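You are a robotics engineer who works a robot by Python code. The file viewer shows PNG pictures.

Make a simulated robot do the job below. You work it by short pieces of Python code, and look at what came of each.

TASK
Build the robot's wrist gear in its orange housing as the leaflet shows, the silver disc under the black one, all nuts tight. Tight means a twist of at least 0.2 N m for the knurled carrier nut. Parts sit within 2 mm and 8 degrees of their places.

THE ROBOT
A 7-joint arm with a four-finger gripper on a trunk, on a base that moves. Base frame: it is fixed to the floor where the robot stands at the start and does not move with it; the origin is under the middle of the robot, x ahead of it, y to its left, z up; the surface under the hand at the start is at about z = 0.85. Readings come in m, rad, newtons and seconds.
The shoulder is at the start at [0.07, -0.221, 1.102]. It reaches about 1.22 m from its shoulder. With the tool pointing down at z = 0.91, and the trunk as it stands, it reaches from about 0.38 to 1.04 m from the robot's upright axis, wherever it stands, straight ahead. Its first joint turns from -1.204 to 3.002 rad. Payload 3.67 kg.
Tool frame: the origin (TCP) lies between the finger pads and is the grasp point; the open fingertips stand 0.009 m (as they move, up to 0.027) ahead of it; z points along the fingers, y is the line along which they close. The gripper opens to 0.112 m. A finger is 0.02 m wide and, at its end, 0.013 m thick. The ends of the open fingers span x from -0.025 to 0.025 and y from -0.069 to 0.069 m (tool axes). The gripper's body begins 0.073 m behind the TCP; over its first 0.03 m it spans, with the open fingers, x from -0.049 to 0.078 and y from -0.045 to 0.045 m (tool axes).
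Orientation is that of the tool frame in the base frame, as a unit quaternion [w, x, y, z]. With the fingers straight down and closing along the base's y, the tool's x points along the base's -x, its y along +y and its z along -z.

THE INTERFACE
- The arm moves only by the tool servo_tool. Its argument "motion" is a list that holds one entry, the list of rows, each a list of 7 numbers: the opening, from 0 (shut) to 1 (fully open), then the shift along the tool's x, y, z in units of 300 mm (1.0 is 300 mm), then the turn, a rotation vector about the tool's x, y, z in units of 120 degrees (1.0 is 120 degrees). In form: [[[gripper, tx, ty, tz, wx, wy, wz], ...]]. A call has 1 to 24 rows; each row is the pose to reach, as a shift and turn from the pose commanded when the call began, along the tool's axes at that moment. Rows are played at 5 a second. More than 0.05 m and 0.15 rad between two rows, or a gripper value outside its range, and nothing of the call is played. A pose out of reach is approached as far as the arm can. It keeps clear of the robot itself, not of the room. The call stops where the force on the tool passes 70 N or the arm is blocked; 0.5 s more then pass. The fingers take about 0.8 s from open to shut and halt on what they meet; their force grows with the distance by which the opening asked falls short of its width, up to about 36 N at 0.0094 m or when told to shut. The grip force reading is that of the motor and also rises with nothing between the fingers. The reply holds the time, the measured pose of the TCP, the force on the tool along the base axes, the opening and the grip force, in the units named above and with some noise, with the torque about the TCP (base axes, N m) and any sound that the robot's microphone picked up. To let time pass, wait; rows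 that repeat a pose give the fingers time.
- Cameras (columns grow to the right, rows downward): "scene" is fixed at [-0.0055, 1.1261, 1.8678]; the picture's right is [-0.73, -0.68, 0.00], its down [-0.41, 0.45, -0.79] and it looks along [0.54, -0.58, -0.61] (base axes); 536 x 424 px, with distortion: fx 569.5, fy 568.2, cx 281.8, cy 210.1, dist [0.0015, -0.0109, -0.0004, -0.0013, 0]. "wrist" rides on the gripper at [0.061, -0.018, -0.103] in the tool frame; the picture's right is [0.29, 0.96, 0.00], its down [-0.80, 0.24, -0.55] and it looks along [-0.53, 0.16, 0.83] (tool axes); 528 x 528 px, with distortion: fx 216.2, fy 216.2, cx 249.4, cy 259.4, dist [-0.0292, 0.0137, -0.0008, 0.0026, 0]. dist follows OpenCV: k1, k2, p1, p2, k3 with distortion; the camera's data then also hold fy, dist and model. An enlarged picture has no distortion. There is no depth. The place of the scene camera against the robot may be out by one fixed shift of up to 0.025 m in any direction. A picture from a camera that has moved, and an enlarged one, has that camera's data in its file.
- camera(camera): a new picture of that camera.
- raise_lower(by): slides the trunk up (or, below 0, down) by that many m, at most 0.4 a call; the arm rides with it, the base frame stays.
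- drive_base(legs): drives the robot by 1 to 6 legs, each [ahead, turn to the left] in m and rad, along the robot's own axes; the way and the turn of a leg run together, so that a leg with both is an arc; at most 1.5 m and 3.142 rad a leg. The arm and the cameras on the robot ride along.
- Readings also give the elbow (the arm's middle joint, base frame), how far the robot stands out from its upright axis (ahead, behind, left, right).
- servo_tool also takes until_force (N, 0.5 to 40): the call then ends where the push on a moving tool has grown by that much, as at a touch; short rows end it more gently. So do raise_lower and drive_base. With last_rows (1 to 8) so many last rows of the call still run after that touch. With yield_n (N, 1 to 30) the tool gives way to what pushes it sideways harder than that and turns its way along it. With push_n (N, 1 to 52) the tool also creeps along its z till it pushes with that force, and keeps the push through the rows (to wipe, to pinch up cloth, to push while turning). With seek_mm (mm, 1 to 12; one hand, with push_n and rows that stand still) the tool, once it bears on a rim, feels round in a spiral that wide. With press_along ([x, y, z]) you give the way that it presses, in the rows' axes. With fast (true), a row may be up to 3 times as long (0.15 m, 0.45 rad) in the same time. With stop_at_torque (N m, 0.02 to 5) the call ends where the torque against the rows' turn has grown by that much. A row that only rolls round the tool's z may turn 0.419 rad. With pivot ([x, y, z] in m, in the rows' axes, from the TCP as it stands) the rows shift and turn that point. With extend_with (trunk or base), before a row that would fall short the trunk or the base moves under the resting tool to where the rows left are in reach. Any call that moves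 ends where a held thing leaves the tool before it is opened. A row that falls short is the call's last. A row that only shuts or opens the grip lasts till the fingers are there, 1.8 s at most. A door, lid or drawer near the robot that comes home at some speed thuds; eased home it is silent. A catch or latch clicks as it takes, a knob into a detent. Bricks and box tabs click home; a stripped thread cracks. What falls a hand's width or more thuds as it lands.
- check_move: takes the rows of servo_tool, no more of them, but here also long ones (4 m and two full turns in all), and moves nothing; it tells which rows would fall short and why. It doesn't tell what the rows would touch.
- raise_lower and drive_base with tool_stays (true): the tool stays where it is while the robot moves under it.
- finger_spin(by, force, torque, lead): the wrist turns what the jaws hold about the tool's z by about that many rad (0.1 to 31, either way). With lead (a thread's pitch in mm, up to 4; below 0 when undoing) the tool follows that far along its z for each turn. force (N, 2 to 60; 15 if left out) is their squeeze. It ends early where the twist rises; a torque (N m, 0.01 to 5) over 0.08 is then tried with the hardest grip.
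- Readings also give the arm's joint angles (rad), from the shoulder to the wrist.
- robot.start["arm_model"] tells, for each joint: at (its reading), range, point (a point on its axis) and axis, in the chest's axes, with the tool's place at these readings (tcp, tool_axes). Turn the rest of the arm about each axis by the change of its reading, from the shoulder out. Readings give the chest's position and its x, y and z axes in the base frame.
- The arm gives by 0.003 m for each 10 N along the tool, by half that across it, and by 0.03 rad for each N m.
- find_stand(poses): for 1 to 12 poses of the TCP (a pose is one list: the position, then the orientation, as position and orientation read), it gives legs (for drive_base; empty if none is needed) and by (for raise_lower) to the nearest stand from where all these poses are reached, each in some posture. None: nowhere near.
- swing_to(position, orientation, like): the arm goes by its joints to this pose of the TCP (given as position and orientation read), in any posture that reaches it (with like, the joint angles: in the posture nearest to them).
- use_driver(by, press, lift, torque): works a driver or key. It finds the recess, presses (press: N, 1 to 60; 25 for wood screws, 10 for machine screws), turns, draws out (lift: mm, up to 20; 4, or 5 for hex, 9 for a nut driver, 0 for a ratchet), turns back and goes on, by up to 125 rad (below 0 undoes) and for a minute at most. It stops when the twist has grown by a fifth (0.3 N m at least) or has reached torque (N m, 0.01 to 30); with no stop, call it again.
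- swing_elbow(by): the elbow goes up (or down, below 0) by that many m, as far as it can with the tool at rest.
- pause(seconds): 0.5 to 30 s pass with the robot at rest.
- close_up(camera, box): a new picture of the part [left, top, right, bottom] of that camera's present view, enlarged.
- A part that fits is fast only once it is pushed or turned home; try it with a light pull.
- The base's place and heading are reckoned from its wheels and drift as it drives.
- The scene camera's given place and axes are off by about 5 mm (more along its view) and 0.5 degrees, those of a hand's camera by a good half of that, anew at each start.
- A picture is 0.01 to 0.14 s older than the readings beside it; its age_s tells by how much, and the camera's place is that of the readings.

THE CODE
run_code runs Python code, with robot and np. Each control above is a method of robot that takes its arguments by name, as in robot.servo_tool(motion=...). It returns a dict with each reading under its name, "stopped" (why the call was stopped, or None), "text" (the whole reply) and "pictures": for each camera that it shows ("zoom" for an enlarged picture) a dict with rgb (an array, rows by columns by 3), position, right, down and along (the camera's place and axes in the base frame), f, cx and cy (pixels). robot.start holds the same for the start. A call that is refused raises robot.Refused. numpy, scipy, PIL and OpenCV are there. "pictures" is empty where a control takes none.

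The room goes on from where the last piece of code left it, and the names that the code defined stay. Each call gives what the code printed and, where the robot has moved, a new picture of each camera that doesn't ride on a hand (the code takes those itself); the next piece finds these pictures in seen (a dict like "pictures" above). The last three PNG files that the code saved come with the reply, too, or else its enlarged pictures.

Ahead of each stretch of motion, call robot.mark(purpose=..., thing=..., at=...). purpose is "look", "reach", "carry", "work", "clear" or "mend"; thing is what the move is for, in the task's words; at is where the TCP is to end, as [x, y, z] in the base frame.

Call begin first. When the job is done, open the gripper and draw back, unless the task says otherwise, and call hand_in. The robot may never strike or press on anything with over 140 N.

Request:
begin()

```text
The code runs in /workdir/runs/start0.
time_s: 0.0
position: [0.6817, -0.2675, 1.223]
orientation: [0.001, 0.0, 1.0, 0.0]
wrist_force: [-0.2, -0.3, 0.1]
wrist_torque: [0.0, -0.01, 0.0]
gripper_width: 0.112
finger_force: 0.1
joint angles: [2.908, 0.028, -0.065, 1.738, -0.014, -1.168, -0.063]
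elbow: [0.2249, -0.24, 1.6016]
trunk travel left (down, up): [-0.55, 0.29]
robot x, y, heading: [0.0001, 0.0025, -0.003]
stands out: [0.732, 0.28, 0.3, 0.346]
chest position: [-0.0001, -0.0001, 1.1014]
chest axes: [[1.0, 0.0, -0.0001], [0.0, 1.0, 0.0003], [0.0001, -0.0003, 1.0]]
at 0 s; pictures: scene
```

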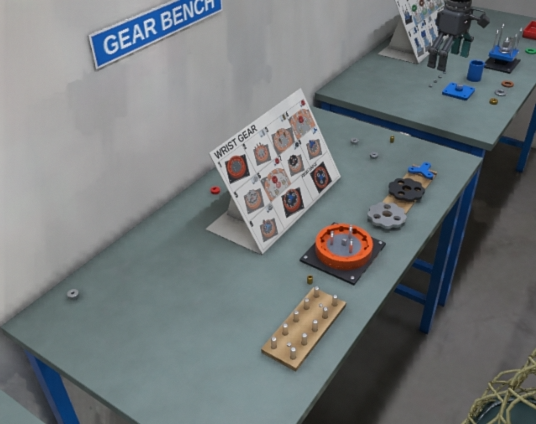

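```python
import numpy as np, cv2
from PIL import Image
print({k:(v if k not in('pictures',) else list(v.keys())) for k,v in robot.start.items()})
r=robot.close_up(camera='scene', box=[200,80,350,260])
print(r['text'])
Image.fromarray(r['pictures']['zoom']['rgb']).save('a.png')
print({k:v for k,v in r['pictures']['zoom'].items() if k!='rgb'}, r['pictures']['zoom']['rgb'].shape)
r=robot.camera(camera='wrist')
Image.fromarray(r['pictures']['wrist']['rgb']).save('b.png')
print({k:v for k,v in r['pictures']['wrist'].items() if k!='rgb'})
```

```text
{'stopped': None, 'text': 'time_s: 0.0\nposition: [0.6817, -0.2675, 1.223]\norientation: [0.001, 0.0, 1.0, 0.0]\nwrist_force: [-0.2, -0.3, 0.1]\nwrist_torque: [0.0, -0.01, 0.0]\ngripper_width: 0.112\nfinger_force: 0.1\njoint angles: [2.908, 0.028, -0.065, 1.738, -0.014, -1.168, -0.063]\nelbow: [0.2249, -0.24, 1.6016]\ntrunk travel left (down, up): [-0.55, 0.29]\nrobot x, y, heading: [0.0001, 0.0025, -0.003]\nstands out: [0.732, 0.28, 0.3, 0.346]\nchest position: [-0.0001, -0.0001, 1.1014]\nchest axes: [[1.0, 0.0, -0.0001], [0.0, 1.0, 0.0003], [0.0001, -0.0003, 1.0]]', 'time_s': 0.0, 'position': [0.6817, -0.2675, 1.223], 'orientation': [0.001, 0.0, 1.0, 0.0], 'wrist_force': [-0.2, -0.3, 0.1], 'wrist_torque': [0.0, -0.01, 0.0], 'gripper_width': 0.112, 'finger_force': 0.1, 'joint angles': [2.908, 0.028, -0.065, 1.738, -0.014, -1.168, -0.063], 'elbow': [0.2249, -0.24, 1.6016], 'trunk travel left (down, up)': [-0.55, 0.29], 'robot x, y, heading': [0.0001, 0.0025, -0.003], 'stands out': [0.732, 0.28, 0.3, 0.346], 'chest position': [-0.0001, -0.0001, 1.1014], 'chest axes': [[1.0, 0.0, -0.0001], [0.0, 1.0, 0.0003], [0.0001, -0.0003, 1.0]], 'pictures': ['scene', 'wrist'], 'arm_model': {'at': [2.90754, 0.02793, -0.06388, 1.73835, -0.01361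, -1.1678, -0.06318], 'range': [[-1.15192, 2.96706], [-0.40143, 2.56563], [-2.56563, 2.56563], [0.03491, 2.51327], [-2.86234, 2.86234], [-2.00713, 2.00713], [-3.00197, 3.00197]], 'point': [[0.0698, -0.1358, 0.0001], [0.0698, -0.2211, 0.0002], [0.106, -0.2255, 0.1519], [0.2258, -0.2379, 0.4973], [0.3811, -0.2482, 0.4707], [0.6808, -0.2673, 0.3427], [0.6808, -0.2673, 0.2877]], 'axis': [[0.0, -1.0, 0.0003], [0.9727, -0.0001, -0.2319], [0.2318, -0.0277, 0.9724], [0.0685, 0.9976, 0.012], [0.9181, -0.0584, -0.392], [-0.0632, -0.998, 0.0005], [0.0002, -0.0006, -1.0]], 'slides': [False, False, False, False, False, False, False], 'tcp': [0.6809, -0.2674, 0.1212], 'tool_axes': [[-1.0, 0.0001, -0.0002], [0.0001, 1.0, -0.0006], [0.0002, -0.0006, -1.0]]}}
2.33 times; it has an f, cx and cy of its own
{'position': array([-0.0055,  1.1261,  1.8678]), 'right': array([-0.7344, -0.6787,  0.    ]), 'down': array([-0.4146,  0.4487, -0.7917]), 'along': array([ 0.5373, -0.5814, -0.611 ]), 'f': 1329.4, 'cx': 283.7, 'cy': 304.3, 'age_s': 0.033} (421, 536, 3)
{'position': array([ 0.6205, -0.2862,  1.3265]), 'right': array([-2.872e-01,  9.578e-01,  8.000e-04]), 'down': array([0.7972, 0.2386, 0.5547]), 'along': array([ 0.5311,  0.1599, -0.8321]), 'f': 216.2, 'cx': 249.4, 'cy': 259.4, 'fy': 216.2, 'dist': array([-0.0292,  0.0137, -0.0008,  0.0026,  0.    ]), 'model': 'radial', 'age_s': 0.029}
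at 0 s; pictures: a.png, b.png
```

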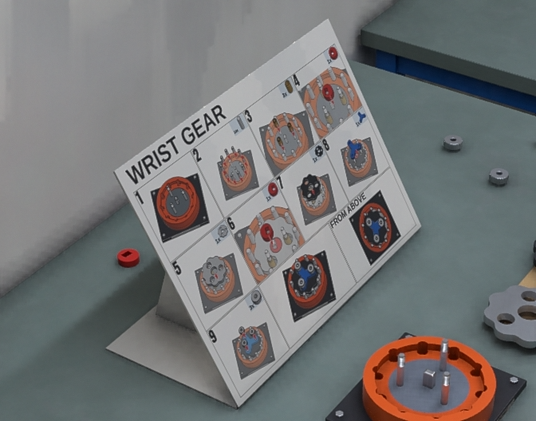

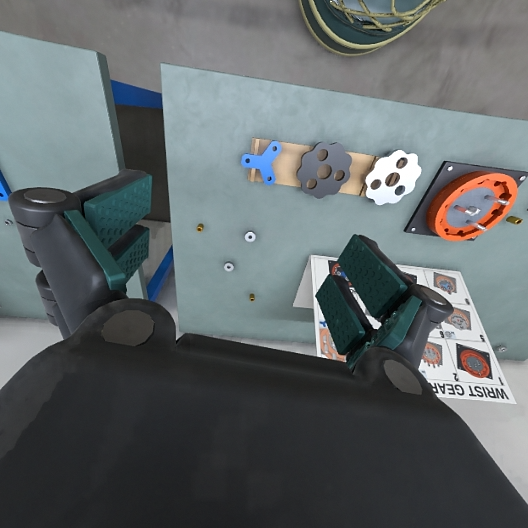

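```python
def zoom(cam, box, name=None):
    r=robot.close_up(camera=cam, box=box)
    p=r['pictures']['zoom']
    if name: Image.fromarray(p['rgb']).save(name)
    return p
z1=zoom('scene',[205,120,285,200],'a.png')
z2=zoom('scene',[255,85,335,165],'b.png')
z3=zoom('scene',[235,175,315,255],'c.png')
```

```text
at 0 s; pictures: a.png, b.png, c.png
```

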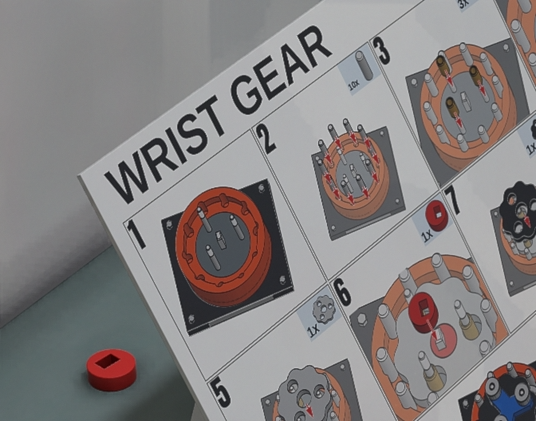

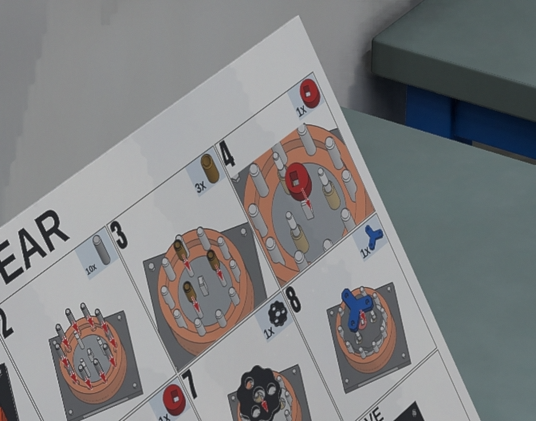

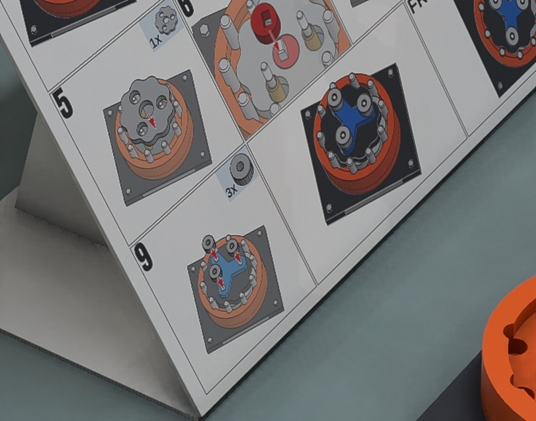

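```python
z4=zoom('scene',[295,210,395,290],'a.png')
z5=zoom('scene',[255,275,355,375],'b.png')
z6=zoom('scene',[340,125,450,235],'c.png')
```

```text
at 0 s; pictures: a.png, b.png, c.png
```

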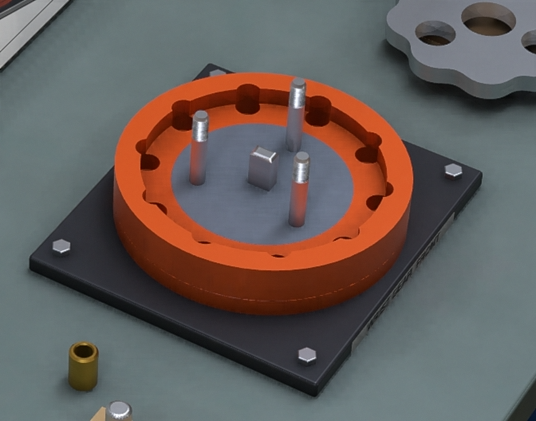

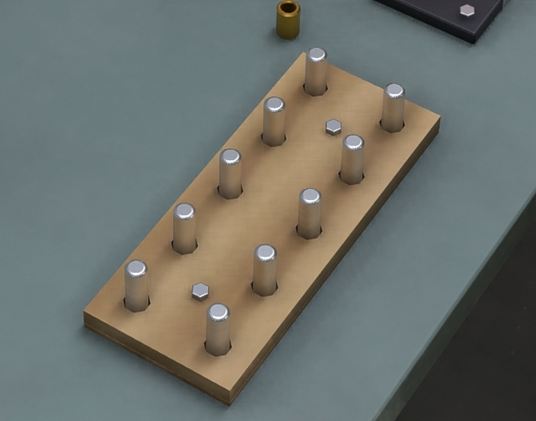

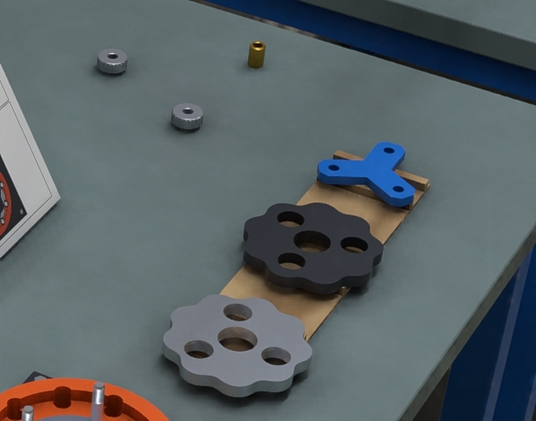

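```python
w1=zoom('wrist',[160,190,340,370],'a.png')
w2=zoom('wrist',[380,130,528,278],'b.png')
w3=zoom('wrist',[290,230,528,430],'c.png')
```

```text
at 0 s; pictures: a.png, b.png, c.png
```

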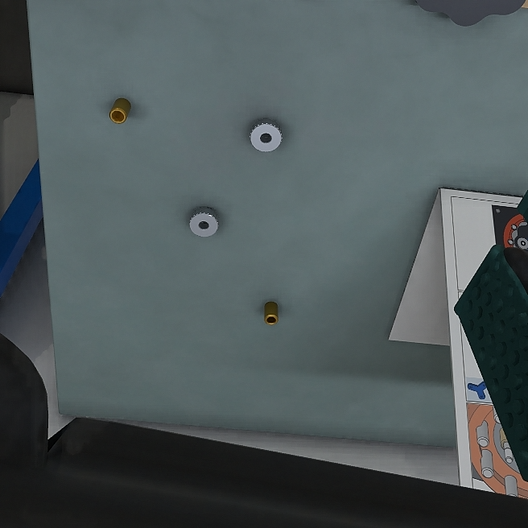

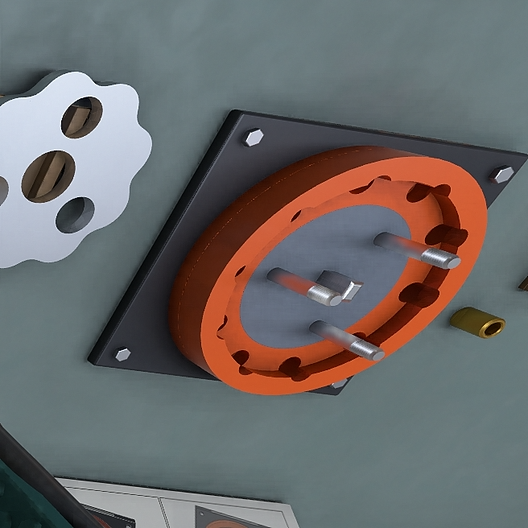

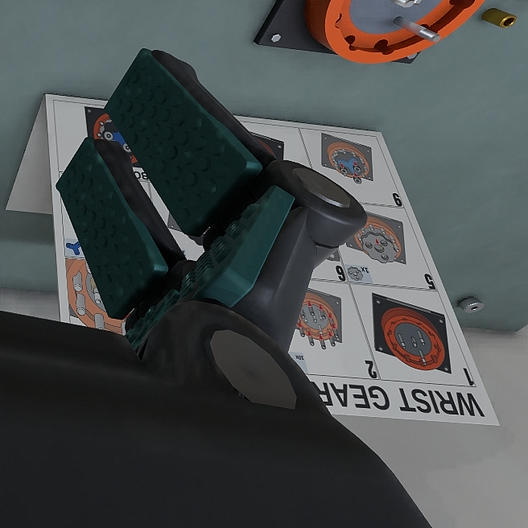

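```python
from scipy.spatial.transform import Rotation as Rot
def K_of(p):
    return np.array([[p['f'],0,p['cx']],[0,p.get('fy',p['f']),p['cy']],[0,0,1.]])
def Rc(p): return np.stack([p['right'],p['down'],p['along']],1)
def ray(p,u,v):
    if p.get('dist') is not None:
        x,y=cv2.undistortPoints(np.array([[[u,v]]],float),K_of(p),np.array(p['dist'],float))[0,0]
    else:
        x,y=(u-p['cx'])/p['f'],(v-p['cy'])/p.get('fy',p['f'])
    d=Rc(p)@np.array([x,y,1.]); return np.array(p['position'],float),d/np.linalg.norm(d)
def onz(p,u,v,z):
    o,d=ray(p,u,v); return o+d*(z-o[2])/d[2]
def proj(p,X):
    X=np.atleast_2d(np.array(X,float)); c=(X-p['position'])@Rc(p)
    dist=np.array(p['dist'],float) if p.get('dist') is not None else np.zeros(5)
    uv,_=cv2.projectPoints(c,np.zeros(3),np.zeros(3),K_of(p),dist); return uv[:,0]
def tri(obs):
    A=np.zeros((3,3));b=np.zeros(3)
    rs=[ray(p,u,v) for p,u,v in obs]
    for o,d in rs:
        M=np.eye(3)-np.outer(d,d);A+=M;b+=M@o
    X=np.linalg.solve(A,b)
    return X,[float(np.linalg.norm(np.cross(X-o,d))) for o,d in rs]
np.set_printoptions(precision=4,suppress=True,linewidth=150)
S0=robot.camera(camera='scene')['pictures']['scene']; W0=robot.camera(camera='wrist')['pictures']['wrist']
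print({k:v for k,v in S0.items() if k!='rgb'})
print('nutA',tri([(z6,187,111),(w1,266,138)]))
print('nutB',tri([(z6,112,56),(w1,204,224)]))
print('bushR',tri([(z6,257,45),(w1,118,116)]))
print('bushL',tri([(z4,84,351),(w2,492,328)]))
print('shaft',tri([(z4,263,153),(w2,352,291)]))
print('stud near',tri([(z4,302,156),(w2,455,262)]))
print('stud2',tri([(z4,298,82),(w2,336,299)]))
print('stud3',tri([(z4,200,114),(w2,379,355)]))
print('bolt',tri([(z4,453,170),(w2,254,137)]),tri([(z4,307,354),(w2,505,174)]))
for n,(u,v) in dict(cam=(215,189),nutfar=(73,293),rack1=(262,349),rack2=(296,369),rack3=(346,303),rack4=(316,286),lf1=(206,230),lf2=(262,253),lf3=(341,178),c1=(1,327),c2=(483,158),c3=(313,107),c4=(302,423)).items():
    print(n,onz(S0,u,v,0.85))
print('bush3',onz(w1,271,308,0.85))
```

```text
{'position': array([-0.0055,  1.1261,  1.8678]), 'right': array([-0.7344, -0.6787,  0.    ]), 'down': array([-0.4146,  0.4487, -0.7917]), 'along': array([ 0.5373, -0.5814, -0.611 ]), 'f': 569.5, 'cx': 281.8, 'cy': 210.1, 'fy': 568.2, 'dist': array([ 0.0015, -0.0109, -0.0004, -0.0013,  0.    ]), 'model': 'radial', 'age_s': 0.033}
nutA (array([ 0.8364, -0.219 ,  0.8938]), [0.0017093473542125247, 0.001709347354212592])
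nutB (array([ 0.9323, -0.2451,  0.8952]), [0.001078782154327627, 0.0010787821543277677])
bushR (array([ 0.8435, -0.3306,  0.907 ]), [0.0018246084033295533, 0.001824608403329575])
bushL (array([0.6328, 0.3385, 0.8824]), [0.004530315913683048, 0.004530315913683409])
shaft (array([0.6377, 0.1984, 0.9131]), [0.004028126054985499, 0.0040281260549858075])
stud near (array([0.6081, 0.2095, 0.9357]), [0.00457064274348046, 0.004570642743480357])
stud2 (array([0.6425, 0.1665, 0.9363]), [0.004023877997319277, 0.004023877997319662])
stud3 (array([0.6623, 0.2181, 0.936 ]), [0.003531746341882, 0.003531746341881882])
bolt (array([0.5835, 0.1113, 0.8788]), [0.0056990834529694, 0.005699083452969682]) (array([0.5588, 0.2648, 0.8765]), [0.005408696300864473, 0.005408696300864359])
cam [1.1123 0.2188 0.85  ]
nutfar [1.0393 0.7514 0.85  ]
rack1 [0.5782 0.5592 0.85  ]
rack2 [0.4871 0.548  0.85  ]
rack3 [0.5259 0.3226 0.85  ]
rack4 [0.6161 0.3278 0.85  ]
lf1 [0.9832 0.3686 0.85  ]
lf2 [0.801  0.3311 0.85  ]
lf3 [ 0.8651 -0.0913  0.85  ]
c1 [1.0646 0.9223 0.85  ]
c2 [ 0.591  -0.5047  0.85  ]
c3 [ 1.2407 -0.3984  0.85  ]
c4 [0.3933 0.6357 0.85  ]
bush3 [ 1.0471 -0.1498  0.85  ]
at 0 s; pictures: none, as the robot has not moved
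```

```python
g1=zoom('scene',[415,0,505,80],'a.png')
g2=zoom('wrist',[0,150,200,350],'b.png')
g3=zoom('wrist',[290,215,460,385],'c.png')
```

```text
at 0 s; pictures: a.png, b.png, c.png
```

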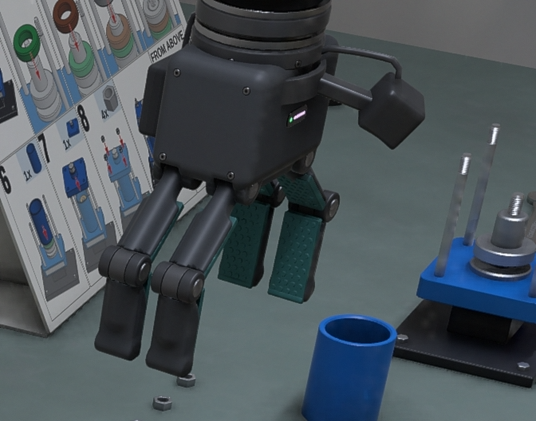

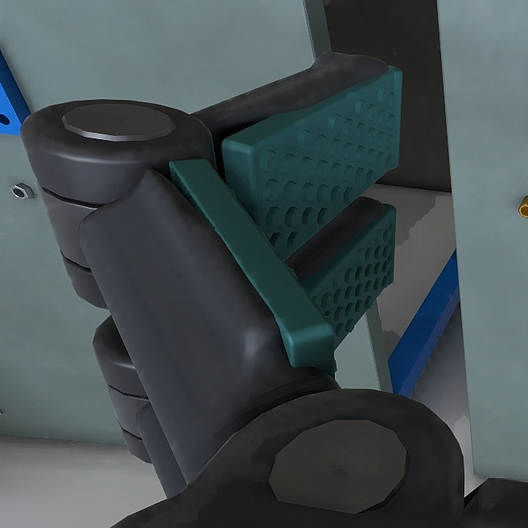

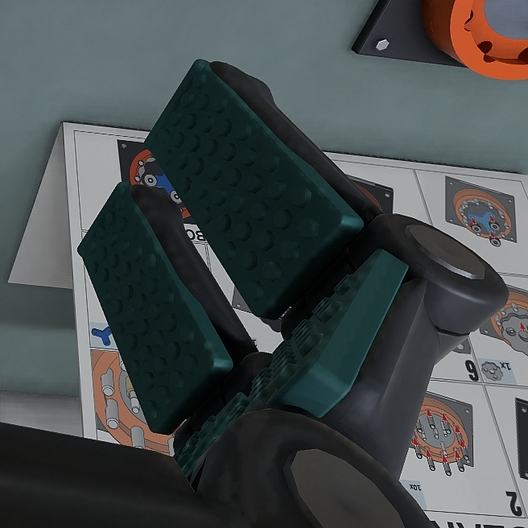

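```python
def Rq(q): return Rot.from_quat([q[1],q[2],q[3],q[0]]).as_matrix()
P0=np.array(robot.start['position']);R0=Rq(robot.start['orientation'])
def toolplane(p,u,v,P,R,axis,val):
    o,d=ray(p,u,v);o=R.T@(o-P);d=R.T@d
    return o+d*(val-o[axis])/d[axis]
for uv in [(402,68),(400,168),(395,207),(392,281),(250,150)]: print(toolplane(g2,*uv,P0,R0,1,-0.056))
for uv in [(198,60),(145,145),(123,182),(78,250),(345,232),(268,318),(215,378),(160,434)]: print(toolplane(g3,*uv,P0,R0,1,0.056))
print(R0.T@(W0['position']-P0), R0.T@Rc(W0))
# scene: -y pads tips
for a,b in [((298,302),(402,68)),((268,293),(400,168)),((248,288),(395,207)),((218,279),(392,281))]:
    X,e=tri([(g1,*a),(g2,*b)]); print(R0.T@(X-P0),e)
```

```text
[ 0.0264 -0.056   0.0021]
[ 0.006  -0.056   0.0035]
[-0.0021 -0.056   0.0017]
[-0.0214 -0.056   0.0019]
[ 0.0273 -0.056  -0.0431]
[0.0238 0.056  0.0085]
[0.0038 0.056  0.0083]
[-0.0058  0.056   0.0078]
[-0.0266  0.056   0.0084]
[ 0.0232  0.056  -0.039 ]
[ 0.0065  0.056  -0.0392]
[-0.0072  0.056  -0.0395]
[-0.0232  0.056  -0.039 ]
[ 0.061  -0.0187 -0.1036] [[ 0.2872 -0.7983 -0.5294]
 [ 0.9578  0.2386  0.1599]
 [-0.0014 -0.5531  0.8332]]
[ 0.0387 -0.0488 -0.0219] [0.004559188542813638, 0.004559188542813588]
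[ 0.0235 -0.0471 -0.0233] [0.003443911325311792, 0.003443911325311774]
[ 0.0137 -0.0476 -0.0221] [0.0014018708973829854, 0.0014018708973832863]
[-0.0028 -0.0477 -0.0217] [0.00012878227352903823, 0.0001287822735289649]
at 0 s; pictures: none, as the robot has not moved
```

```python
def crop(p,box,s=2,name=None,grid=0):
    l,t,r,b=box
    im=cv2.resize(p['rgb'][t:b,l:r],None,fx=s,fy=s,interpolation=cv2.INTER_CUBIC)
    q=dict(p);q['rgb']=im;q['f']=p['f']*s
    if 'fy' in p:q['fy']=p['fy']*s
    q['cx']=(p['cx']-l+0.5)*s-0.5;q['cy']=(p['cy']-t+0.5)*s-0.5
    if name: Image.fromarray(im).save(name)
    return q
h1=zoom('scene',[311,216,379,276]); h1b=crop(h1,[0,0,h1['rgb'].shape[1],h1['rgb'].shape[0]],2,'a.png')
p1=zoom('scene',[262,315,322,372]); p1b=crop(p1,[0,0,p1['rgb'].shape[1],p1['rgb'].shape[0]],2,'b.png')
h2=zoom('wrist',[425,160,525,250]); h2b=crop(h2,[0,0,h2['rgb'].shape[1],h2['rgb'].shape[0]],2,'c.png')
print(h1['f'],h1['rgb'].shape,p1['f'],h2['f'])
```

```text
3984.3 (421, 536, 3) 4188.9 1151.9
at 0 s; pictures: a.png, b.png, c.png
```

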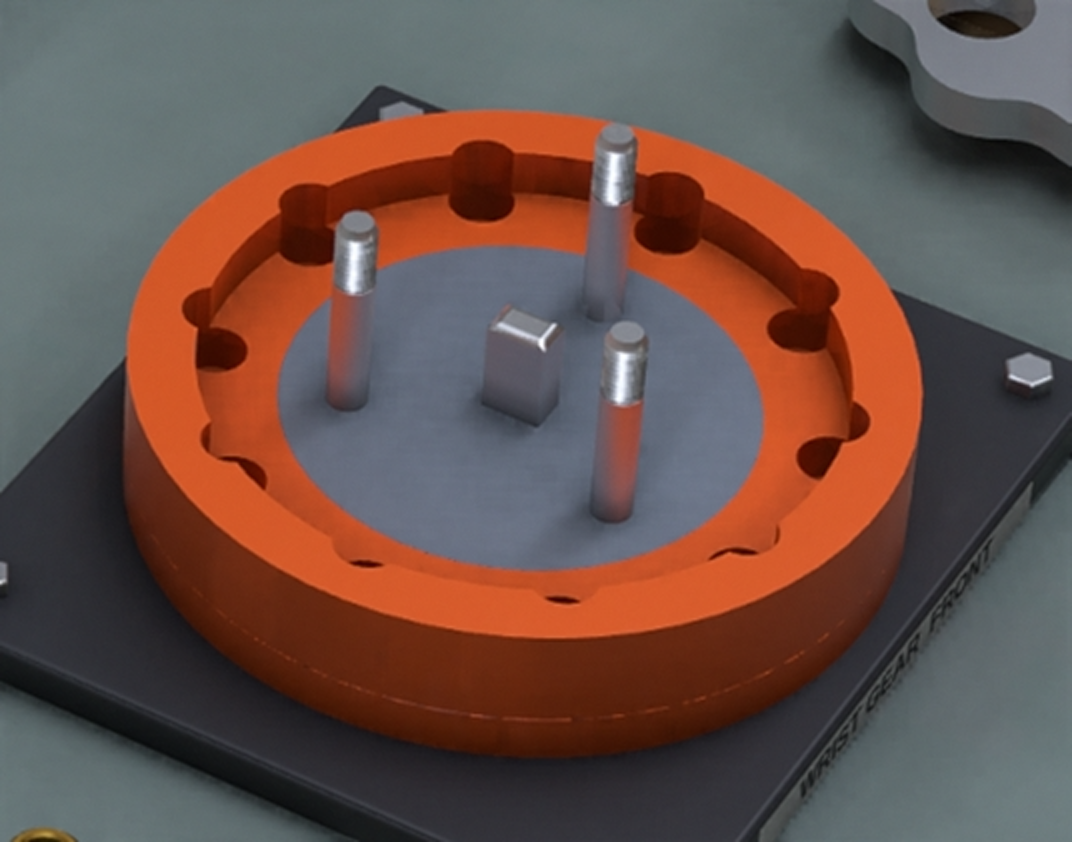

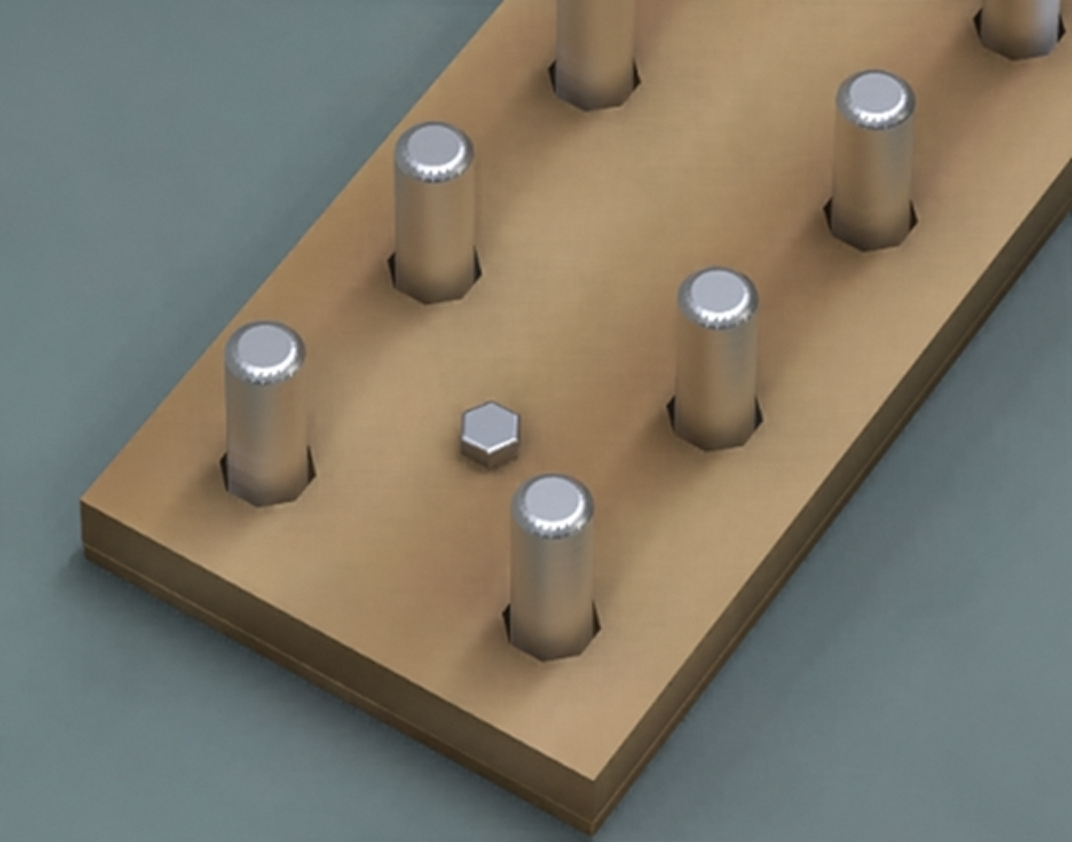

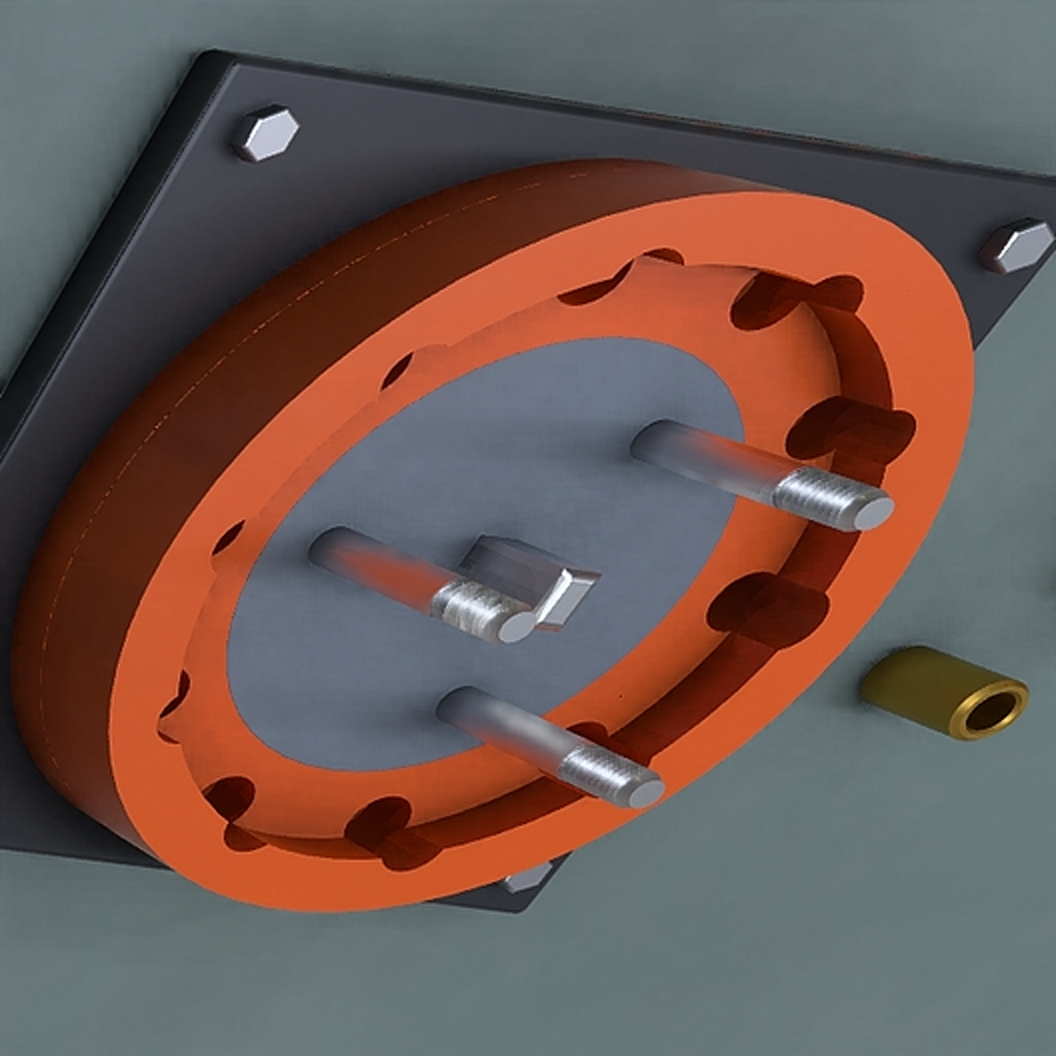

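```python
a=zoom('scene',[0,200,280,424],'a.png')
b=zoom('scene',[130,60,400,270],'b.png')
c=zoom('scene',[195,170,240,210]); camz=crop(c,[0,0,536,421],1.5,'c.png')
```

```text
at 0 s; pictures: a.png, b.png, c.png
```

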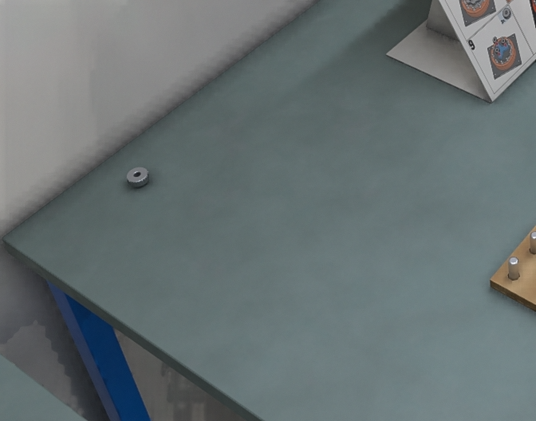

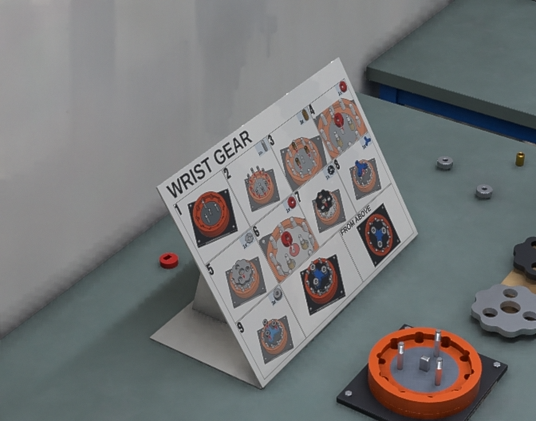

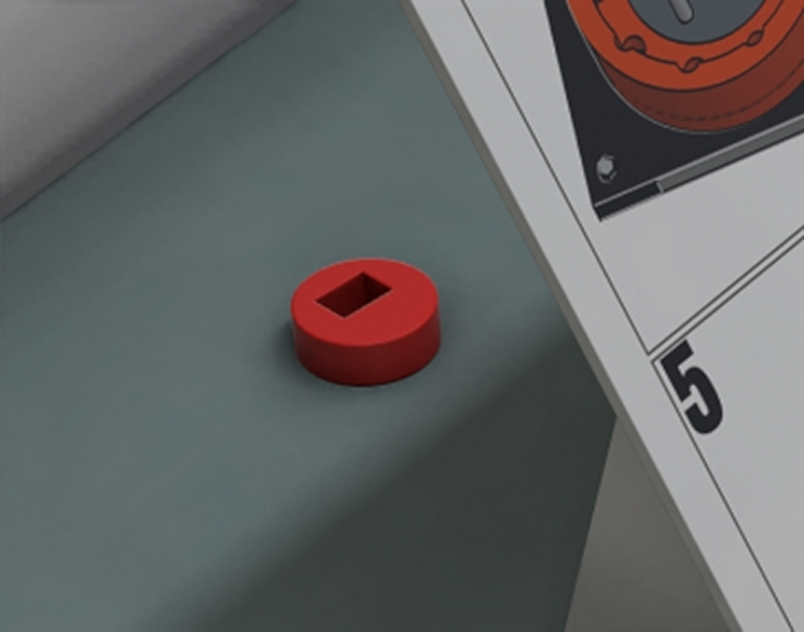

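```python
# leaflet corners from z1,z2,z3 / first zoom
zl=zoom('scene',[200,80,350,260])
cs=[(114,170),(329,19),(422,228),(238,405)]
def nrm(p,u,v):
    o,d=ray(p,u,v); c=Rc(S0).T@d; return c[:2]/c[2]
src=np.array([nrm(zl,*c) for c in cs],np.float32)
Wd,Hd=2100,1500
Hm=cv2.getPerspectiveTransform(np.array([[0,0],[Wd,0],[Wd,Hd],[0,Hd]],np.float32),src*1000)
Hm=np.diag([1e-3,1e-3,1])@Hm
def leaf(box,name,s=1.6,n=6):
    l,t,r,b=box
    pts=cv2.perspectiveTransform(np.array([[[l,t],[r,t],[r,b],[l,b]]],float),Hm)[0]
    uv=pts*569.5+[281.8,210.1]
    bx=[int(uv[:,0].min())-1,int(uv[:,1].min())-1,int(uv[:,0].max())+2,int(uv[:,1].max())+2]
    acc=0
    for i in range(n):
        p=zoom('scene',bx); acc=acc+p['rgb'].astype(float)/n
    M=K_of(p)@Hm@np.array([[1/s,0,l],[0,1/s,t],[0,0,1]])
    im=cv2.warpPerspective(acc.astype(np.float32),M,(int((r-l)*s),int((b-t)*s)),flags=cv2.INTER_CUBIC|cv2.WARP_INVERSE_MAP)
    im=np.clip(im*1.35,0,255).astype(np.uint8)
    Image.fromarray(im).save(name); return im
leaf([1520,170,2080,640],'a.png',n=2); leaf([520,600,1080,1060],'b.png',n=2); leaf([520,1010,2080,1480],'c.png',s=0.9,n=2)
for c in cs[2:]: print(onz(zl,*c,0.865))
print(tri([(zl,114,170),(w3,499,425)]), tri([(zl,422,228),(w3,45,94)]), tri([(zl,238,405),(w3,381,132)]))
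```

```text
[ 0.8539 -0.0756  0.865 ]
[0.7883 0.3428 0.865 ]
(array([0.9339, 0.3716, 1.1249]), [0.0012924351559552134, 0.001292435155955192]) (array([ 0.847 , -0.0619,  0.8776]), [0.0030676826683664242, 0.003067682668366112]) (array([0.7862, 0.3469, 0.8708]), [0.0019870115039806913, 0.001987011503980745])
at 0 s; pictures: a.png, b.png, c.png
```

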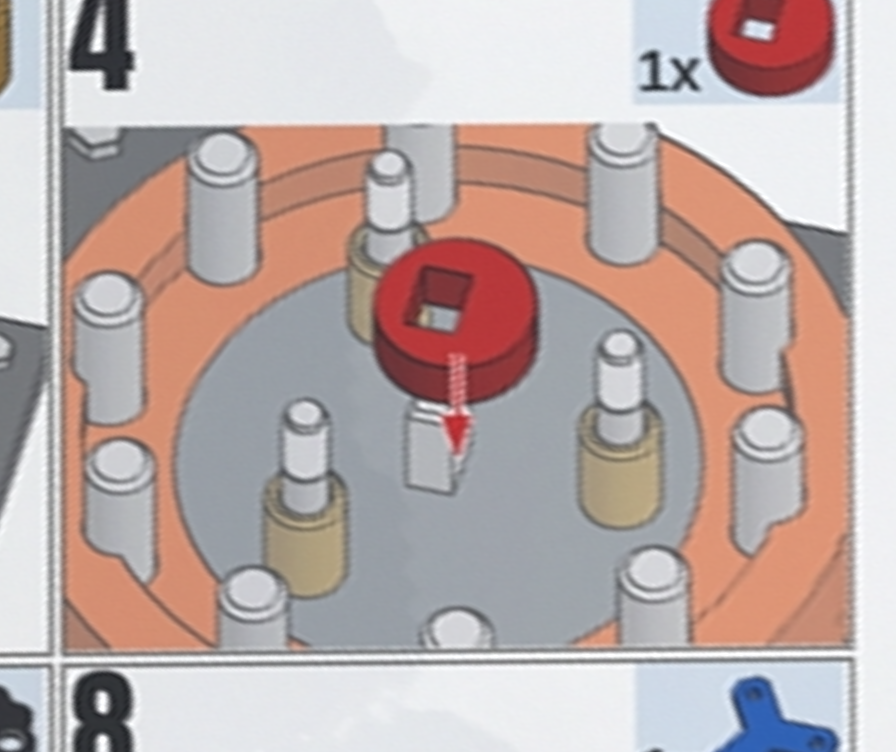

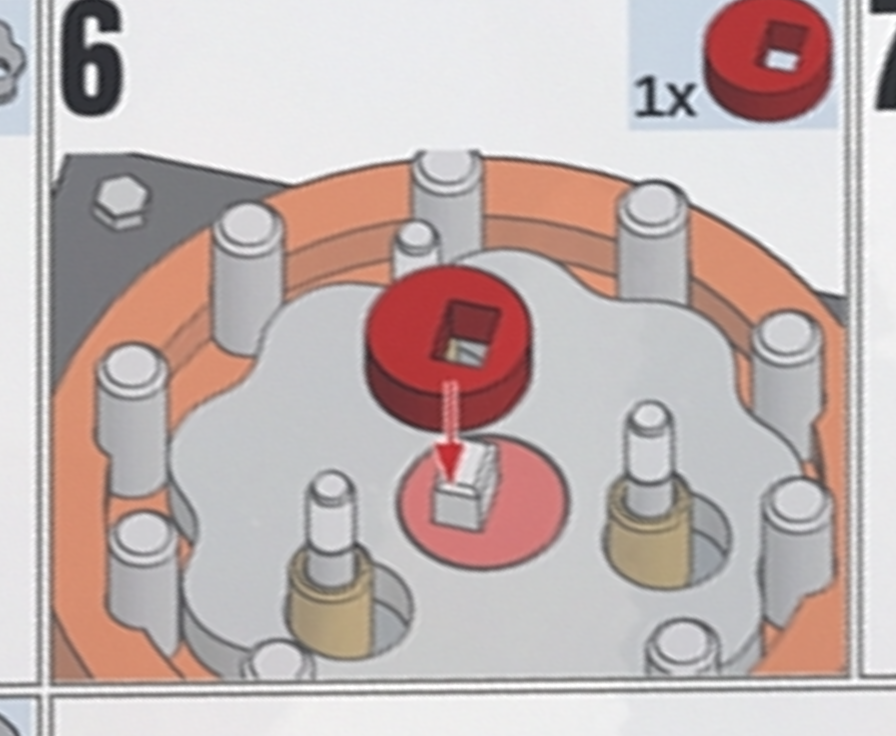

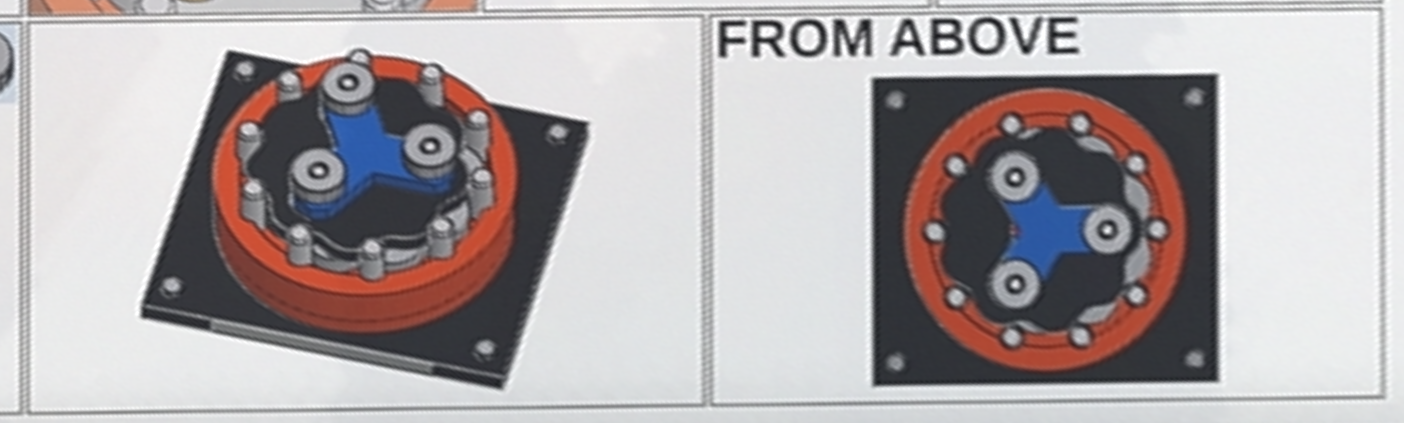

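```python
for i in range(4):
    r=robot.camera(camera='wrist'); p=r['pictures']['wrist']
    print([k for k in r], p['position'],p['right'],p['along'],p['age_s'])
print(r['text'])
def Ry(psi): return Rot.from_euler('z',psi,degrees=True).as_matrix()@np.diag([-1.,1,-1])
def quat(R):
    q=Rot.from_matrix(R).as_quat(); return [q[3],q[0],q[1],q[2]]
def row_of(P,R,Pb,Rb,g):
    return [float(g)]+list(Rb.T@(np.array(P)-Pb)/0.3)+list(Rot.from_matrix(Rb.T@R).as_rotvec()/np.radians(120))
tests={'rackfar':([0.52,0.53,0.94],9),'rack81':([0.58,0.54,0.94],81),'rack-63':([0.58,0.54,0.94],-63),'hous':([0.64,0.2,0.94],-63),'bush3':([1.03,-0.15,0.9],0),'cam':([1.08,0.24,0.9],0)}
for k,(P,ps) in tests.items():
    print(k,robot.check_move(motion=[[row_of(P,Ry(ps),P0,R0,1)]])['text'])
poses=[[0.52,0.53,0.94],[0.53,0.34,0.94],[0.64,0.2,0.94],[1.03,-0.15,0.9],[1.08,0.24,0.9],[1.01,0.76,0.9],[0.84,-0.33,0.9]]
print(robot.find_stand(poses=[p+quat(Ry(10)) for p in poses])['text'])
```

```text
['stopped', 'text', 'taken', 'pictures'] [ 0.6205 -0.2862  1.3265] [-0.2872  0.9578  0.0008] [ 0.5311  0.1599 -0.8321] 0.029
['stopped', 'text', 'taken', 'pictures'] [ 0.6205 -0.2862  1.3265] [-0.2872  0.9578  0.0008] [ 0.5311  0.1599 -0.8321] 0.029
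['stopped', 'text', 'taken', 'pictures'] [ 0.6205 -0.2862  1.3265] [-0.2872  0.9578  0.0008] [ 0.5311  0.1599 -0.8321] 0.029
['stopped', 'text', 'taken', 'pictures'] [ 0.6205 -0.2862  1.3265] [-0.2872  0.9578  0.0008] [ 0.5311  0.1599 -0.8321] 0.029
taken
rackfar would fall short: row 1 (row 1: joint 2 at its end (1 is at the shoulder); short by 0.032 m and 0.0 rad; no clear posture reaches the last pose from here; it does with the tool turned by [0.157, 0.209, 0.0] rad about the base axes; with extend_with the robot looks for a place from which the rows are in reach)
rack81 would fall short: row 1 (row 1: joint 2 at its end (1 is at the shoulder); short by 0.046 m and 0.07 rad; no clear posture reaches the last pose from here; it does with the tool turned by [0.209, 0.157, 0.0] rad about the base axes; with extend_with the robot looks for a place from which the rows are in reach)
rack-63 would fall short: row 1 (row 1: joint 2 at its end (1 is at the shoulder); short by 0.046 m and 0.052 rad; no clear posture reaches the last pose from here; it does with the tool turned by [0.227, 0.122, 0.0] rad about the base axes; with extend_with the robot looks for a place from which the rows are in reach)
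hous every row is in reach
bush3 every row is in reach
cam would fall short: row 1 (row 1: the arm is stretched; short by 0.14 m and 0.0 rad; no clear posture reaches the last pose from here; it does with the base 0.2 m ahead and 0.0 to the left; with extend_with the robot looks for a place from which the rows are in reach)
legs: [[0.0, 1.107], [0.3354, 0.0], [0.0, -0.583]]
by: -0.2
at 0 s; pictures: scene
```

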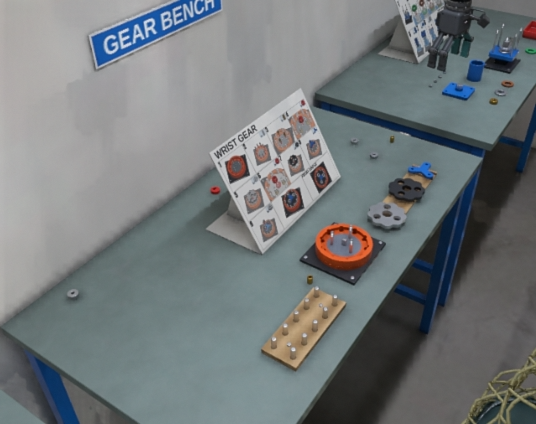

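```python
from scipy.optimize import least_squares
AM=robot.start['arm_model']; q_at=np.array(AM['at']); qr=np.array(AM['range']); apt=np.array(AM['point']); aax=np.array(AM['axis']); aax/=np.linalg.norm(aax,axis=1)[:,None]
def fk(q):
    R=np.eye(3);t=np.zeros(3);pts=[]
    for i in range(7):
        pts.append(R@apt[i]+t)
        Ri=Rot.from_rotvec(aax[i]*(q[i]-q_at[i])).as_matrix()
        t=t+R@(apt[i]-Ri@apt[i]);R=R@Ri
    return R@np.array(AM['tcp'])+t,R@np.array(AM['tool_axes']).T,np.array(pts)
def ik(P,R,q0,w=0.002,m=0.05):
    def f(q):
        p,r,pts=fk(q)
        return np.r_[p-P,0.3*Rot.from_matrix(r@R.T).as_rotvec(),w*(q-q0)]
    s=least_squares(f,np.clip(q0,qr[:,0]+m+1e-3,qr[:,1]-m-1e-3),bounds=(qr[:,0]+m,qr[:,1]-m))
    return s.x,np.linalg.norm(s.fun[:6])
def evalstand(x,y,h,zc,T):
    Rb=Rot.from_euler('z',h,degrees=True).as_matrix();o=np.array([x,y,zc])
    for k,(P,ps) in T.items():
        q,e=ik(Rb.T@(np.array(P)-o),Rb.T@Ry(ps),q_at)
        pts=fk(q)[2]@Rb.T+o
        fa=pts[3]-pts[5]
        print(f'  {k:8s} e={e:.4f} q={np.round(q,2)} elbow={np.round(pts[3],2)} incl={np.degrees(np.arcsin(fa[2]/np.linalg.norm(fa))):.0f}')
T={'rackFF':([0.50,0.52,0.93],10),'rackFB':([0.57,0.54,0.93],10),'rackNF':([0.53,0.34,0.93],10),'hous':([0.58,0.2,0.94],10),'disc':([0.66,-0.02,0.92],10),'carr':([0.69,-0.24,0.92],10),'bush3':([1.03,-0.15,0.9],10),'cam':([1.08,0.24,0.9],10),'farnut':([1.01,0.76,0.9],10)}
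for st in [(0.15,0.3,30,1.1),(0.08,0.4,20,1.2),(0.05,0.5,10,1.2),(0.1,0.3,30,1.25)]:
    print(st);evalstand(*st,T)
print(onz(W0,370,56,0.25),onz(W0,370,56,0.35),onz(W0,305,10,0.3),onz(W0,440,10,0.3))
bz=zoom('wrist',[280,0,460,70],'a.png');bz2=zoom('scene',[440,330,536,424],'b.png')
```

```text
(0.15, 0.3, 30, 1.1)
  rackFF   e=0.0001 q=[ 2.92 -0.25  0.55  2.43  0.24 -0.4   0.72] elbow=[0.37 0.34 1.58] incl=63
  rackFB   e=0.0000 q=[ 2.88 -0.35  0.37  2.31  0.47 -0.5   0.39] elbow=[0.36 0.39 1.56] incl=58
  rackNF   e=0.0911 q=[ 2.88 -0.16  0.18  2.46  0.19 -0.58  0.39] elbow=[0.42 0.3  1.59] incl=63
  hous     e=0.1075 q=[ 2.92  0.13 -0.28  2.46 -0.09 -0.63  0.14] elbow=[0.49 0.15 1.59] incl=61
  disc     e=0.0201 q=[ 2.92  0.24 -0.96  2.46  0.12 -0.39 -0.74] elbow=[0.51 0.08 1.58] incl=65
  carr     e=0.0001 q=[ 2.92  0.44 -1.31  2.17  0.23 -0.51 -1.19] elbow=[ 0.54 -0.02  1.54] incl=57
  bush3    e=0.0000 q=[ 2.68  0.71 -0.65  1.55 -0.27 -0.81 -0.37] elbow=[ 0.67 -0.07  1.43] incl=39
  cam      e=0.0000 q=[ 2.38  0.3  -0.27  1.55 -0.03 -0.79 -0.02] elbow=[0.72 0.19 1.43] incl=41
  farnut   e=0.0000 q=[ 2.06 -0.24 -0.03  0.94  0.16 -1.11  0.48] elbow=[0.66 0.48 1.3 ] incl=22
(0.08, 0.4, 20, 1.2)
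  rackFF   e=0.0000 q=[ 2.66 -0.3   0.4   2.44  0.38 -0.16  0.29] elbow=[0.41 0.46 1.62] incl=77
  rackFB   e=0.0000 q=[ 2.6  -0.29  0.3   2.3   0.35 -0.26  0.25] elbow=[0.43 0.46 1.61] incl=71
  rackNF   e=0.0541 q=[ 2.57 -0.04  0.02  2.46  0.1  -0.21  0.11] elbow=[0.51 0.34 1.62] incl=79
  hous     e=0.0340 q=[ 2.65  0.22 -0.34  2.46 -0.1  -0.21 -0.12] elbow=[0.52 0.19 1.63] incl=77
  disc     e=0.0000 q=[ 2.74  0.52 -0.72  2.24 -0.33 -0.27 -0.36] elbow=[0.5  0.02 1.59] incl=70
  carr     e=0.0000 q=[ 2.91  0.77 -0.96  1.86 -0.4  -0.54 -0.61] elbow=[ 0.45 -0.11  1.54] incl=55
  bush3    e=0.0000 q=[ 2.19  0.76 -0.27  1.1  -0.21 -0.92 -0.49] elbow=[ 0.65 -0.02  1.38] incl=33
  cam      e=0.0000 q=[ 2.09  0.3  -0.13  1.22 -0.04 -0.84 -0.13] elbow=[0.7  0.22 1.41] incl=37
  farnut   e=0.0001 q=[ 1.85 -0.28 -0.02  0.72  0.1  -1.11  0.39] elbow=[0.64 0.52 1.3 ] incl=22
(0.05, 0.5, 10, 1.2)
  rackFF   e=0.0000 q=[ 2.63 -0.24  0.34  2.44  0.25 -0.15  0.17] elbow=[0.4  0.48 1.62] incl=77
  rackFB   e=0.0000 q=[ 2.58 -0.25  0.28  2.29  0.23 -0.26  0.15] elbow=[0.42 0.48 1.61] incl=71
  rackNF   e=0.0199 q=[ 2.58  0.03 -0.04  2.46 -0.   -0.16 -0.05] elbow=[0.46 0.33 1.62] incl=79
  hous     e=0.0000 q=[ 2.64  0.23 -0.33  2.39 -0.19 -0.2  -0.21] elbow=[0.45 0.21 1.62] incl=74
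  disc     e=0.0000 q=[ 2.64  0.56 -0.54  2.02 -0.37 -0.43 -0.41] elbow=[0.44 0.05 1.56] incl=61
  carr     e=0.0000 q=[ 2.68  0.84 -0.64  1.58 -0.42 -0.71 -0.65] elbow=[ 0.4  -0.07  1.48] incl=45
  bush3    e=0.0001 q=[ 1.8   0.65 -0.08  0.55 -0.06 -1.21 -0.63] elbow=[0.62 0.05 1.26] incl=17
  cam      e=0.0000 q=[ 1.94  0.23 -0.06  0.93 -0.03 -1.   -0.22] elbow=[0.66 0.26 1.35] incl=28
  farnut   e=0.0001 q=[ 1.8  -0.34  0.01  0.62  0.07 -1.17  0.3 ] elbow=[0.61 0.55 1.28] incl=19
(0.1, 0.3, 30, 1.25)
  rackFF   e=0.0000 q=[ 2.53 -0.35  0.38  2.36  0.47 -0.1   0.39] elbow=[0.44 0.46 1.63] incl=80
  rackFB   e=0.0000 q=[ 2.48 -0.33  0.27  2.23  0.44 -0.21  0.34] elbow=[0.46 0.46 1.61] incl=74
  rackNF   e=0.0517 q=[ 2.43 -0.1   0.09  2.46  0.23 -0.07  0.25] elbow=[0.56 0.37 1.62] incl=87
  hous     e=0.0625 q=[ 2.48  0.21 -0.27  2.46  0.02 -0.11 -0.01] elbow=[0.62 0.21 1.63] incl=86
  disc     e=0.0000 q=[ 2.67  0.55 -0.78  2.39 -0.26 -0.04 -0.31] elbow=[ 0.61 -0.    1.62] incl=83
  carr     e=0.0000 q=[ 2.92  0.77 -1.16  2.06 -0.23 -0.3  -0.71] elbow=[ 0.54 -0.14  1.59] incl=69
  bush3    e=0.0000 q=[ 2.35  0.84 -0.45  1.36 -0.25 -0.72 -0.38] elbow=[ 0.7  -0.07  1.46] incl=45
  cam      e=0.0000 q=[ 2.1   0.36 -0.19  1.36 -0.01 -0.71 -0.05] elbow=[0.74 0.2  1.46] incl=45
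  farnut   e=0.0001 q=[ 1.75 -0.2  -0.05  0.65  0.1  -1.1   0.49] elbow=[0.66 0.48 1.31] incl=23
[0.3136 0.0864 0.25  ] [0.3421 0.0518 0.35  ] [ 0.2933 -0.1977  0.3   ] [0.1775 0.2186 0.3   ]
at 0 s; pictures: a.png, b.png
```

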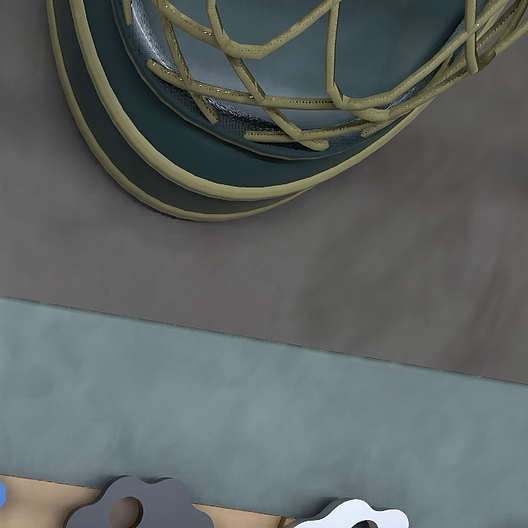

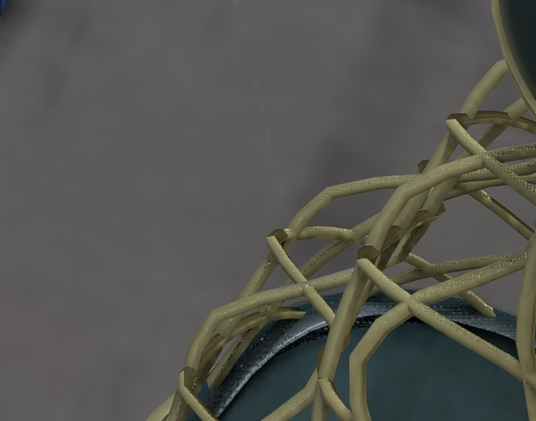

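```python
import pickle
LOG=[];PICS={}
cur={}
def upd(r,show=True):
    cur['P']=np.array(r['position']);cur['R']=Rq(r['orientation']);cur['w']=r['gripper_width'];cur['r']=r
    LOG.append({k:v for k,v in r.items() if k!='pictures'})
    if show:
        R=cur['R'];yaw=np.degrees(np.arctan2(-R[1,0],-R[0,0]))
        print(f"t={r['time_s']} P={cur['P']} yaw={yaw:.2f} tilt={R[:2,2]} F={r['wrist_force']} T={r['wrist_torque']} w={r['gripper_width']} ff={r['finger_force']} stop={r['stopped']}")
        known=('time_s','position','orientation','wrist_force','wrist_torque','gripper_width','finger_force','joint angles','elbow','trunk travel','robot x','stands out','chest')
        ex=[l for l in r['text'].split('\n') if not l.startswith(known)]
        if ex: print('   ',ex)
    return r
def wpic(name=None,save=None):
    p=robot.camera(camera='wrist')['pictures']['wrist'];p['P']=cur['P'].copy();p['R']=cur['R'].copy();p['w']=cur['w']
    if name:PICS[name]=p
    if save:Image.fromarray(p['rgb']).save(save)
    return p
robot.mark(purpose='reach',thing='ring pins',at=[0.724,0.109,1.223])
r=upd(robot.drive_base(legs=[[0,0.52]]));print(r['text'])
W1=wpic('W1','a.png')
print(cur['R'].T@(W1['position']-cur['P']), cur['R'].T@Rc(W1))
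```

```text
t=2.1 P=[0.7246 0.1049 1.2225] yaw=29.66 tilt=[0. 0.] F=[0.5, -0.9, -0.6] T=[-0.02, -0.01, -0.02] w=0.112 ff=0.0 stop=None
time_s: 2.1
position: [0.7246, 0.1049, 1.2225]
orientation: [0.0, -0.256, 0.967, 0.0]
wrist_force: [0.5, -0.9, -0.6]
wrist_torque: [-0.02, -0.01, -0.02]
gripper_width: 0.112
finger_force: 0.0
joint angles: [2.908, 0.028, -0.065, 1.738, -0.014, -1.168, -0.063]
elbow: [0.3149, -0.0936, 1.6008]
trunk travel left (down, up): [-0.55, 0.29]
robot x, y, heading: [-0.001, -0.0033, 0.519]
stands out: [0.733, 0.28, 0.3, 0.346]
chest position: [0.0001, 0.0003, 1.1014]
chest axes: [[0.8689, 0.4949, -0.0004], [-0.4949, 0.8689, 0.0], [0.0003, 0.0002, 1.0]]
[ 0.0604 -0.0194 -0.1043] [[ 0.2887 -0.797  -0.5307]
 [ 0.9574  0.2405  0.1596]
 [ 0.0004 -0.5541  0.8325]]
at 2 s; pictures: scene, a.png
```

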